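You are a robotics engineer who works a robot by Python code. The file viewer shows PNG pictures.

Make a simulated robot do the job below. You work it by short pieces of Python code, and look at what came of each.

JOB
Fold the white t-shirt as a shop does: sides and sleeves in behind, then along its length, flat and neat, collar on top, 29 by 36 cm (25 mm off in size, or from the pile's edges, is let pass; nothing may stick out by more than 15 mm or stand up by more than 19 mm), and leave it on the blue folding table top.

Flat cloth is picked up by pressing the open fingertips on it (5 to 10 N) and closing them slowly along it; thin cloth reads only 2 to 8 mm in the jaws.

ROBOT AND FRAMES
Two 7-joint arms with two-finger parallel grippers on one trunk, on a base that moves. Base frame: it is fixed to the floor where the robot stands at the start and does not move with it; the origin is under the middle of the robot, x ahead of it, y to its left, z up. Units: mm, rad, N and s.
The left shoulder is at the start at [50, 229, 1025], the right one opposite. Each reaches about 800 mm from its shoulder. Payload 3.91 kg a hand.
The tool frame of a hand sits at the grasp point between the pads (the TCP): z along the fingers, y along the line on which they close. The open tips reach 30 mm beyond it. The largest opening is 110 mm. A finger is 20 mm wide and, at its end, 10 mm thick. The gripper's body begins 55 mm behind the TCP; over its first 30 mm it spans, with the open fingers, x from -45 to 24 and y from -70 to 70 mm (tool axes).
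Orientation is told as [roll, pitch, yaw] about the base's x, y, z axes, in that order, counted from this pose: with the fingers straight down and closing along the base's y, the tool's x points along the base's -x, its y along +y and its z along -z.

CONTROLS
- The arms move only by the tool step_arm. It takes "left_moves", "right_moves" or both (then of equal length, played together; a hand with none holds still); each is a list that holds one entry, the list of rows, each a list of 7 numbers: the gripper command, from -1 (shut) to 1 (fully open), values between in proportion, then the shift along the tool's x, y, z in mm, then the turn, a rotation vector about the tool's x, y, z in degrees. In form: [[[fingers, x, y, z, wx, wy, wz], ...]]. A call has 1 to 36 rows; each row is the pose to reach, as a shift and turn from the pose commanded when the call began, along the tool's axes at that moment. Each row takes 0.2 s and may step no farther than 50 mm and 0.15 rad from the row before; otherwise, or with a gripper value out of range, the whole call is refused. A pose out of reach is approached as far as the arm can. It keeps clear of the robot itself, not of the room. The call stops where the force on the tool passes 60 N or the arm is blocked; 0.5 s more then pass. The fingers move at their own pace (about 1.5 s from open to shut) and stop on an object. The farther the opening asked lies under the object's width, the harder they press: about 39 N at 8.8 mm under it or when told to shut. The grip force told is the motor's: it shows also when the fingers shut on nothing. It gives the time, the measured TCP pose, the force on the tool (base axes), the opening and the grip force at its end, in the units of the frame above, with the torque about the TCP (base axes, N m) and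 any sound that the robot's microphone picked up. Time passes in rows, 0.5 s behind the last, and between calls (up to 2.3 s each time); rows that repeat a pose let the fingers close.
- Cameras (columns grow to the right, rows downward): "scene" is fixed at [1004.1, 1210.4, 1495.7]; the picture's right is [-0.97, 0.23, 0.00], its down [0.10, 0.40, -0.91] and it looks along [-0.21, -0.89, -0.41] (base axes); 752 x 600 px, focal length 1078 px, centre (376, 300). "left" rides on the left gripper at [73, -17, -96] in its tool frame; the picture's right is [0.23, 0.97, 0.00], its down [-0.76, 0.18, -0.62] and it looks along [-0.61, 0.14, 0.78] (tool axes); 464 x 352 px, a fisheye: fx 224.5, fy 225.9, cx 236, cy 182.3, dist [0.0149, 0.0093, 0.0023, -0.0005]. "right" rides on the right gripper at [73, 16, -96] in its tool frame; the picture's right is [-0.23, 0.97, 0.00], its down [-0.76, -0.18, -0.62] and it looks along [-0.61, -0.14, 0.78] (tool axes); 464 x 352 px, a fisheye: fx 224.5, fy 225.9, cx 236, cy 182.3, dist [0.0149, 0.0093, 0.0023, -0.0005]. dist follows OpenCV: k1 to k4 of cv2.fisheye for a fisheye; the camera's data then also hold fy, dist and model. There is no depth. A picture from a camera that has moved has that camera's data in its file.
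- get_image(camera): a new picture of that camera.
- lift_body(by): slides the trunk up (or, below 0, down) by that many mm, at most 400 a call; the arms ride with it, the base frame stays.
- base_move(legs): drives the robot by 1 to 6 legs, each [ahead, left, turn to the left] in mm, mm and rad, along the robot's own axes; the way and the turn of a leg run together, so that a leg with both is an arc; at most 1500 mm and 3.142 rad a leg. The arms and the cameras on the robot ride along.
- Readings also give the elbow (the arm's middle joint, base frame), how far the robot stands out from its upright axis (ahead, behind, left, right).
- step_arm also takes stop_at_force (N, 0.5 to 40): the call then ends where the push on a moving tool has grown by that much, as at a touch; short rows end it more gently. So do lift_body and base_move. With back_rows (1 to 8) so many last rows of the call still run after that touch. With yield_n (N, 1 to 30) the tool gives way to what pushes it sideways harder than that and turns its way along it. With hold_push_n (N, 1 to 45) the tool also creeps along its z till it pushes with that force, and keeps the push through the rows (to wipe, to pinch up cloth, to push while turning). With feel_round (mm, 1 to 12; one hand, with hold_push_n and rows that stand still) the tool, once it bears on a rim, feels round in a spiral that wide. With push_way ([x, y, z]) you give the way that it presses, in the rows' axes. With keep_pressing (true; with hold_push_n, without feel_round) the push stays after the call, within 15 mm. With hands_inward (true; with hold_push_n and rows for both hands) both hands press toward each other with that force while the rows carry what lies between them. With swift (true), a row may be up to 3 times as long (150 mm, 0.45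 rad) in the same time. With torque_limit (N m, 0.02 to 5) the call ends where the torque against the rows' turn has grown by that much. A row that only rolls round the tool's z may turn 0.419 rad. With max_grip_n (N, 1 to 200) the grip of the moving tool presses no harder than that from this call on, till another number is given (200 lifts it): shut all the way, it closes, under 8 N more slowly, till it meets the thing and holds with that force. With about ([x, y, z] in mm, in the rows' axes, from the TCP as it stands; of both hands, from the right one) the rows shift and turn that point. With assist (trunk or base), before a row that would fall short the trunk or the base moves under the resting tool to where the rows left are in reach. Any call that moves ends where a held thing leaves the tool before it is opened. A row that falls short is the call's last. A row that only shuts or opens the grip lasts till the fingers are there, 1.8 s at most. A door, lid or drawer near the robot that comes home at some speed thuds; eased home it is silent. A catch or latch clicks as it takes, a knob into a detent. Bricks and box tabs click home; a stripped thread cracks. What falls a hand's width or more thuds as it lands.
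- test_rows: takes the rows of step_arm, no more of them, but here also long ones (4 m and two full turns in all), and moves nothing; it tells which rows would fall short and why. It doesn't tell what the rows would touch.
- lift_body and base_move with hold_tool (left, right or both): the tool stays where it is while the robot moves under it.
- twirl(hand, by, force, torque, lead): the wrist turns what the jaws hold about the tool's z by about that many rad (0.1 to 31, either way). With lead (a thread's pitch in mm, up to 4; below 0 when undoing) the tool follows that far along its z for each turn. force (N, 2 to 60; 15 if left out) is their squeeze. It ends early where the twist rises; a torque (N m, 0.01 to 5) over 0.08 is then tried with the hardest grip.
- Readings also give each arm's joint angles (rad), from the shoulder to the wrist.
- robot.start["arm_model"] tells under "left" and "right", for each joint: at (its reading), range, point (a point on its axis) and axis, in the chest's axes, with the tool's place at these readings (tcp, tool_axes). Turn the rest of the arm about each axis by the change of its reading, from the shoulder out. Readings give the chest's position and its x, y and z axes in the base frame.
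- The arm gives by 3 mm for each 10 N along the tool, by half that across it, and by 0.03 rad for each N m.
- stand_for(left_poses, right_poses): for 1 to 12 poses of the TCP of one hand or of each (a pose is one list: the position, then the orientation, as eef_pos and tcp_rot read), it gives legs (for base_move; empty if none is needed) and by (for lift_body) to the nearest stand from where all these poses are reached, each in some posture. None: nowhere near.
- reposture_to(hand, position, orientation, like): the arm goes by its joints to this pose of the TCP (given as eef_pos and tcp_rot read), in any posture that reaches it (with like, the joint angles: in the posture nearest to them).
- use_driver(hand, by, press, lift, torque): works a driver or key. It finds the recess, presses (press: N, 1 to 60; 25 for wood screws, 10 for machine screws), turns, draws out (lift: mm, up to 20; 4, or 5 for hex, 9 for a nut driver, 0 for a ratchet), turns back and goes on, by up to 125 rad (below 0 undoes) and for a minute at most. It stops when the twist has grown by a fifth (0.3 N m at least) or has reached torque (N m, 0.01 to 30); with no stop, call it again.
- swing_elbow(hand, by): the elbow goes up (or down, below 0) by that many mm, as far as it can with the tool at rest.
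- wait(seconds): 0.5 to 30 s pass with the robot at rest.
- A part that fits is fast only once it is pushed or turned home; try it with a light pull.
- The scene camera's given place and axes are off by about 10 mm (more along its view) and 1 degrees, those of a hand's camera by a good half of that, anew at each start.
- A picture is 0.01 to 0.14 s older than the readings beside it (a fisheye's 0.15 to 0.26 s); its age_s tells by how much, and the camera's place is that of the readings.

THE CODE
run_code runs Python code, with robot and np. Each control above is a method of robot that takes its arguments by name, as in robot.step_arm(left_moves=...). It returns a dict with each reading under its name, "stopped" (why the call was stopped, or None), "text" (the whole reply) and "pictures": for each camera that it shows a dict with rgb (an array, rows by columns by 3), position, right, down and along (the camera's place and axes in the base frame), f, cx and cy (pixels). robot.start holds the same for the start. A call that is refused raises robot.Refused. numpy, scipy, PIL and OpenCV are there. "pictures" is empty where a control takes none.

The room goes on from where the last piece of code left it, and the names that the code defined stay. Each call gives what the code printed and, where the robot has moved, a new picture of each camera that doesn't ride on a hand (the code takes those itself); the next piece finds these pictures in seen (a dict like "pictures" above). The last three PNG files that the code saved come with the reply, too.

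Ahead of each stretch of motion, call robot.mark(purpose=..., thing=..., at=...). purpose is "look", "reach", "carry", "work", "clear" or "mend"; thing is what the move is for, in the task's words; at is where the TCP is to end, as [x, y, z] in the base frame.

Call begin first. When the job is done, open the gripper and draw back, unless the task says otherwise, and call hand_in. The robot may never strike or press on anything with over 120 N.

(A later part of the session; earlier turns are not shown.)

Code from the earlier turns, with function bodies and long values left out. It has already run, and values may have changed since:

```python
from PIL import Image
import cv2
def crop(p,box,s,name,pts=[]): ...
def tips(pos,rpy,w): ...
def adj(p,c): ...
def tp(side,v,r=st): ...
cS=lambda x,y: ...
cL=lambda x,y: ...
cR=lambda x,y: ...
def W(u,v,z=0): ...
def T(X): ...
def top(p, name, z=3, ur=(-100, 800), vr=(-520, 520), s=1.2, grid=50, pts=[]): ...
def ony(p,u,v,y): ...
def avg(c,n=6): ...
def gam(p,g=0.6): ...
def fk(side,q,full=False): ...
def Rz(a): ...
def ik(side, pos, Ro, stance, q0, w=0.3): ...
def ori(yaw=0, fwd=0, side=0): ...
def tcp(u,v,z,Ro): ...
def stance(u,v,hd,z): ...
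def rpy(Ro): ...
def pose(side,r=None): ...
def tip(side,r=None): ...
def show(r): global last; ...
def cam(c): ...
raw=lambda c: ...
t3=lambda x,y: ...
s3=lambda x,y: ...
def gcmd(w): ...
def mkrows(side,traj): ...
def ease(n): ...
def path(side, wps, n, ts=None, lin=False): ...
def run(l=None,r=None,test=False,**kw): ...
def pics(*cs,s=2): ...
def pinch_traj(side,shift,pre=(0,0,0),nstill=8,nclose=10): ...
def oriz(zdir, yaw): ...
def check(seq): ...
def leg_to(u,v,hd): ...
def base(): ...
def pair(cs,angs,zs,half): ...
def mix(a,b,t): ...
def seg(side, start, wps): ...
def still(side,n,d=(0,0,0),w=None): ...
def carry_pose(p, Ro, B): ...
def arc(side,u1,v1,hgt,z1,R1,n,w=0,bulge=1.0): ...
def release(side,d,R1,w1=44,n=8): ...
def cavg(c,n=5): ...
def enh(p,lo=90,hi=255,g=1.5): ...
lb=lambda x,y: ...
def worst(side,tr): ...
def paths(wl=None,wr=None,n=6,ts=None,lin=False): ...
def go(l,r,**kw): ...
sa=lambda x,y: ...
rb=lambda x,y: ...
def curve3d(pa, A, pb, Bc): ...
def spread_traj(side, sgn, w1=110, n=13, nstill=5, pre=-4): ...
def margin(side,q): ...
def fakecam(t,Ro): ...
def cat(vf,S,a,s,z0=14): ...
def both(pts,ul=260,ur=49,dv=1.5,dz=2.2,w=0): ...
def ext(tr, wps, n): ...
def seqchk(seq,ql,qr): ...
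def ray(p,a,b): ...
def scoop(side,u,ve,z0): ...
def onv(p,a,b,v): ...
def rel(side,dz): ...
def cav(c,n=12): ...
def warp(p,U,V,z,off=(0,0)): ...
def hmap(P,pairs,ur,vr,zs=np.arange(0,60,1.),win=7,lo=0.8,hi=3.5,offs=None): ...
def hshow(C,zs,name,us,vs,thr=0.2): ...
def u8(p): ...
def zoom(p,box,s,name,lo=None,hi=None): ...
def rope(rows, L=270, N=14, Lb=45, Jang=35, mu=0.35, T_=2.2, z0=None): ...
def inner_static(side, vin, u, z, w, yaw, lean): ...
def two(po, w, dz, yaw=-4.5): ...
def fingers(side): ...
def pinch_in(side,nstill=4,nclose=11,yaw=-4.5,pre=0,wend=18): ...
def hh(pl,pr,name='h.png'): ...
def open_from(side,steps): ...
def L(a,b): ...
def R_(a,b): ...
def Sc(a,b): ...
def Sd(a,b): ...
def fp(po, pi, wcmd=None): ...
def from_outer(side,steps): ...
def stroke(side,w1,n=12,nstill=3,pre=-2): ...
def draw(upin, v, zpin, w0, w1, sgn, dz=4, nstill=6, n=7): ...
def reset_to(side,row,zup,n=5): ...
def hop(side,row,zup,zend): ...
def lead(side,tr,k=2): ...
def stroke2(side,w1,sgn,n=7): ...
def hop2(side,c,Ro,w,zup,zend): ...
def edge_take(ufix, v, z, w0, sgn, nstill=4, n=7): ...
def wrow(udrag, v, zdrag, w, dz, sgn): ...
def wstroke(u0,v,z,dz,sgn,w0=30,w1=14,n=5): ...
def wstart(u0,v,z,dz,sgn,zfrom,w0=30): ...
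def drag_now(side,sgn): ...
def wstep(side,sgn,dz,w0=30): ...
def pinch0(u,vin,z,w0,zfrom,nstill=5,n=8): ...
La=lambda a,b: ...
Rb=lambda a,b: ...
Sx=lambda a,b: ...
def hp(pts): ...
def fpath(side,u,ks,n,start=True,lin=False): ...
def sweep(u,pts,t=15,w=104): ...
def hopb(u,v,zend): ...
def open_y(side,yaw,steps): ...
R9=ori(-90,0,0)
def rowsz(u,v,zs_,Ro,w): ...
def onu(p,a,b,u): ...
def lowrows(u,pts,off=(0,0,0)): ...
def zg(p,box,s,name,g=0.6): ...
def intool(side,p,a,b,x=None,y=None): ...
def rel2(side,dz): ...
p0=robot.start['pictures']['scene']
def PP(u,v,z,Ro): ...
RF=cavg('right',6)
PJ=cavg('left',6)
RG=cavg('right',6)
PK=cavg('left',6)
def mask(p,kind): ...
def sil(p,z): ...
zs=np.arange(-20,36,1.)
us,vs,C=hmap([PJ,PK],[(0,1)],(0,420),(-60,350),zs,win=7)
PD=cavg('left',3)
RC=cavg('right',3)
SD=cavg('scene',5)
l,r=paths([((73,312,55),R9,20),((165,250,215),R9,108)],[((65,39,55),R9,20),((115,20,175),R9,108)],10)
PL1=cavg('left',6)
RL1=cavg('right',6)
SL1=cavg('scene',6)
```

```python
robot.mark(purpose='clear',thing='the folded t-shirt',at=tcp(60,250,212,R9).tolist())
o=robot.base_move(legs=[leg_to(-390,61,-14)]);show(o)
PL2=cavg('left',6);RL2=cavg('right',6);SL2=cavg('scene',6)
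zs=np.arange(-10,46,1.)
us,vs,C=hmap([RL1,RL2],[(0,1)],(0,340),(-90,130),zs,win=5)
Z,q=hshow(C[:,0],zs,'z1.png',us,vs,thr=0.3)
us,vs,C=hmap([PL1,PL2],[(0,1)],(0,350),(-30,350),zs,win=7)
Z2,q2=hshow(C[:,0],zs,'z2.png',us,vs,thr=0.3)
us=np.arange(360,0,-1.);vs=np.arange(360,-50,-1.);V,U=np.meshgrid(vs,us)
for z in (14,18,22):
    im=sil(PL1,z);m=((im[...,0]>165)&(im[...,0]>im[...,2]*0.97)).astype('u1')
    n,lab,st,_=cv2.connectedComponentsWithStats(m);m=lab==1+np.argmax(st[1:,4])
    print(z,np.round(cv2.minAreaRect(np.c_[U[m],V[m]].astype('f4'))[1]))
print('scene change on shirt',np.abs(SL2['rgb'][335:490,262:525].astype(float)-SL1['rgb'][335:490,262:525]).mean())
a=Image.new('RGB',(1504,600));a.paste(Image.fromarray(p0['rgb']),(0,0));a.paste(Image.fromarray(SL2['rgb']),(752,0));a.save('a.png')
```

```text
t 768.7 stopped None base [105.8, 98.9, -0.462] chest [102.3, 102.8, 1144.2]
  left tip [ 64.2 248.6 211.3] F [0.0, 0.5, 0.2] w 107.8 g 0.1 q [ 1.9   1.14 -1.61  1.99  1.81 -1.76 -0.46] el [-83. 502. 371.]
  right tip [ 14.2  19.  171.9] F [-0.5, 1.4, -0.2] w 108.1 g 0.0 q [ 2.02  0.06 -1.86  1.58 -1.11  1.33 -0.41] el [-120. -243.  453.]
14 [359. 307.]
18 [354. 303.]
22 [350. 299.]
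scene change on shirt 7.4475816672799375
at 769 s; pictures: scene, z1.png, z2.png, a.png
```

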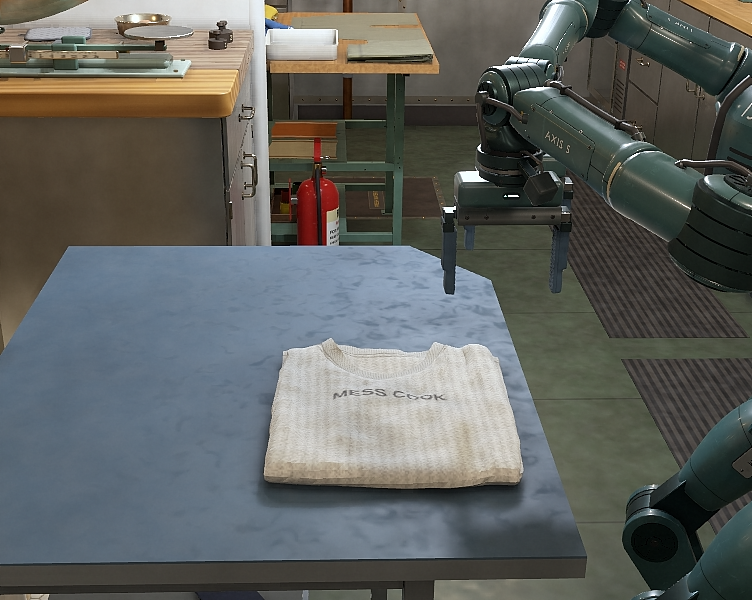

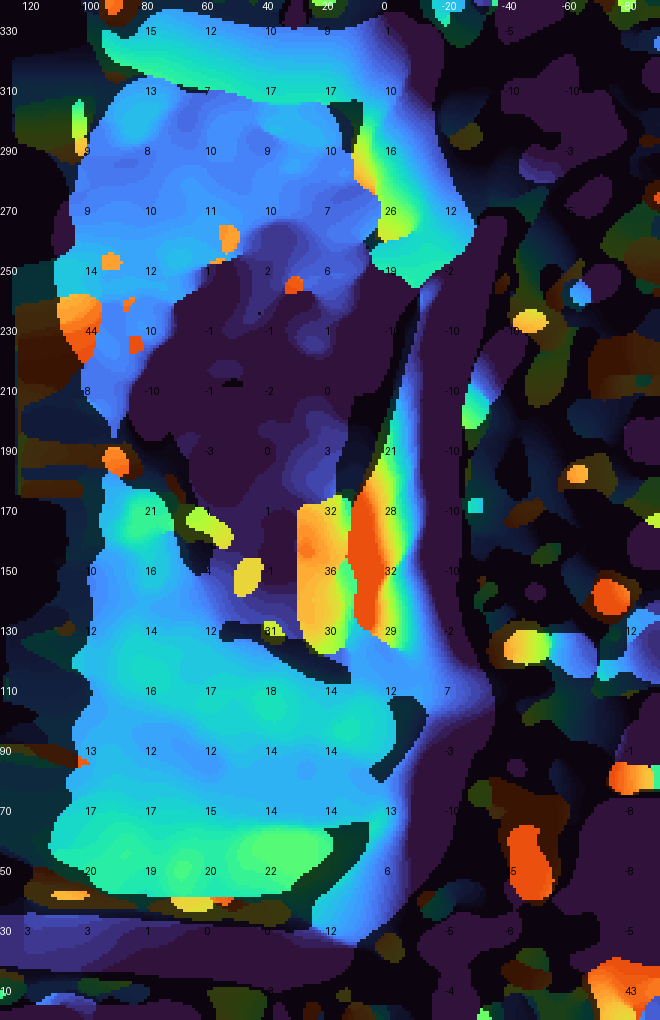

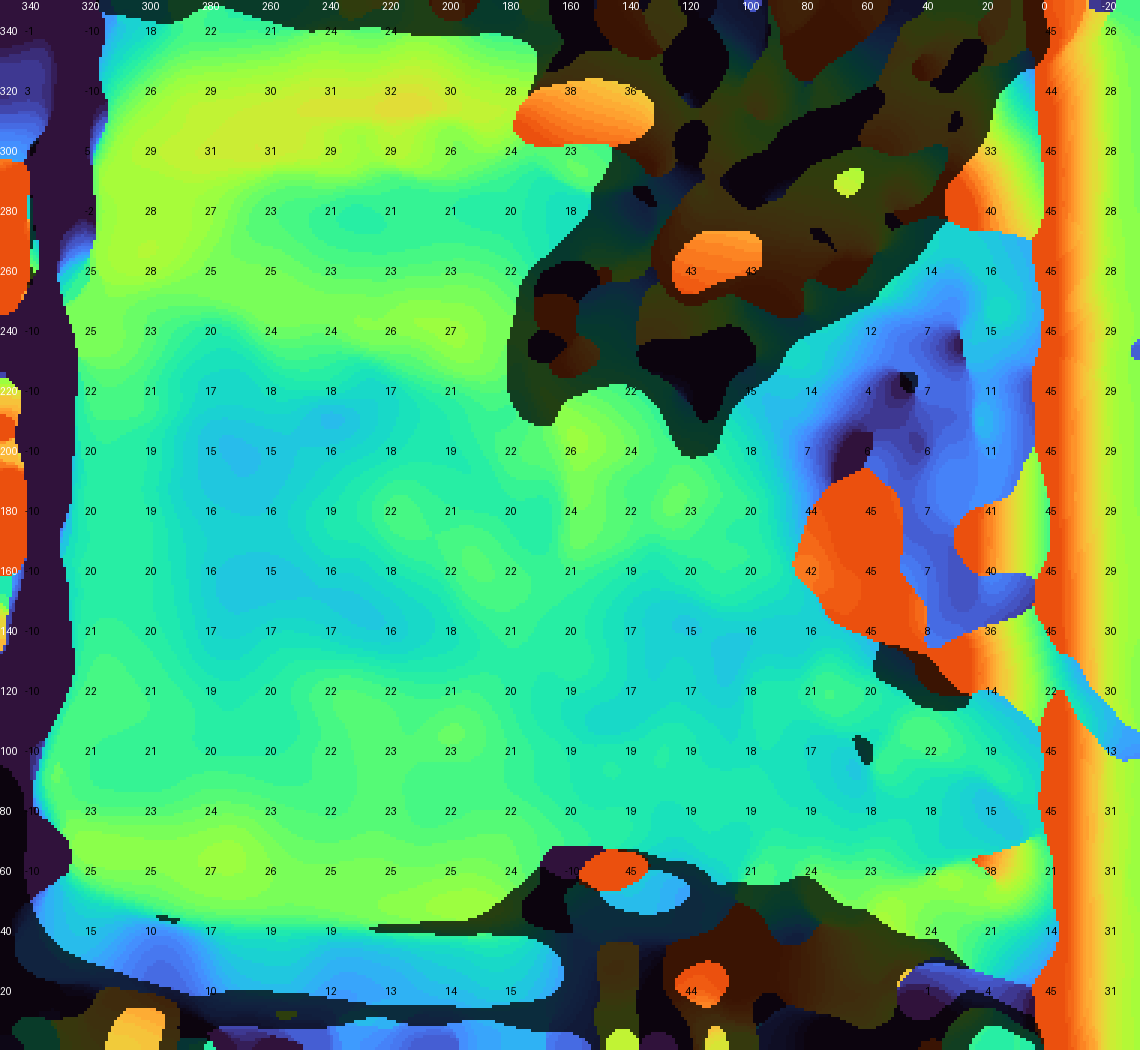

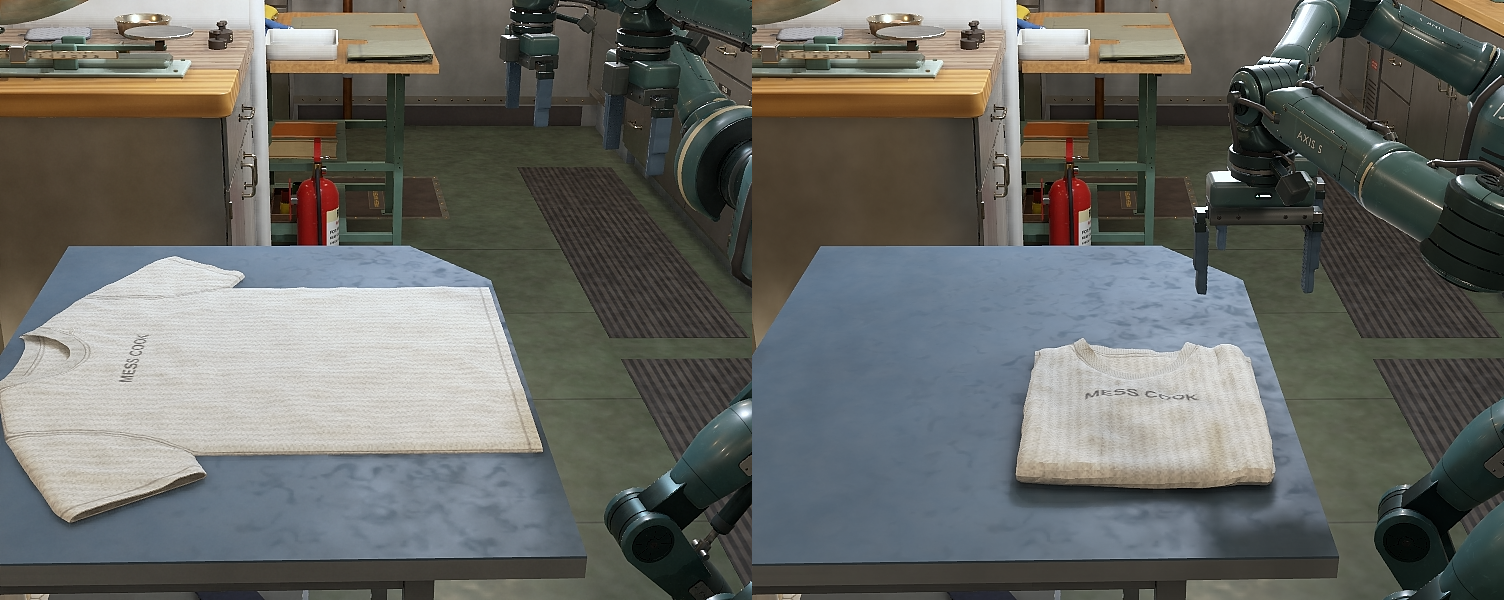

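Request:
hand_in()

```text
Handed in.
```

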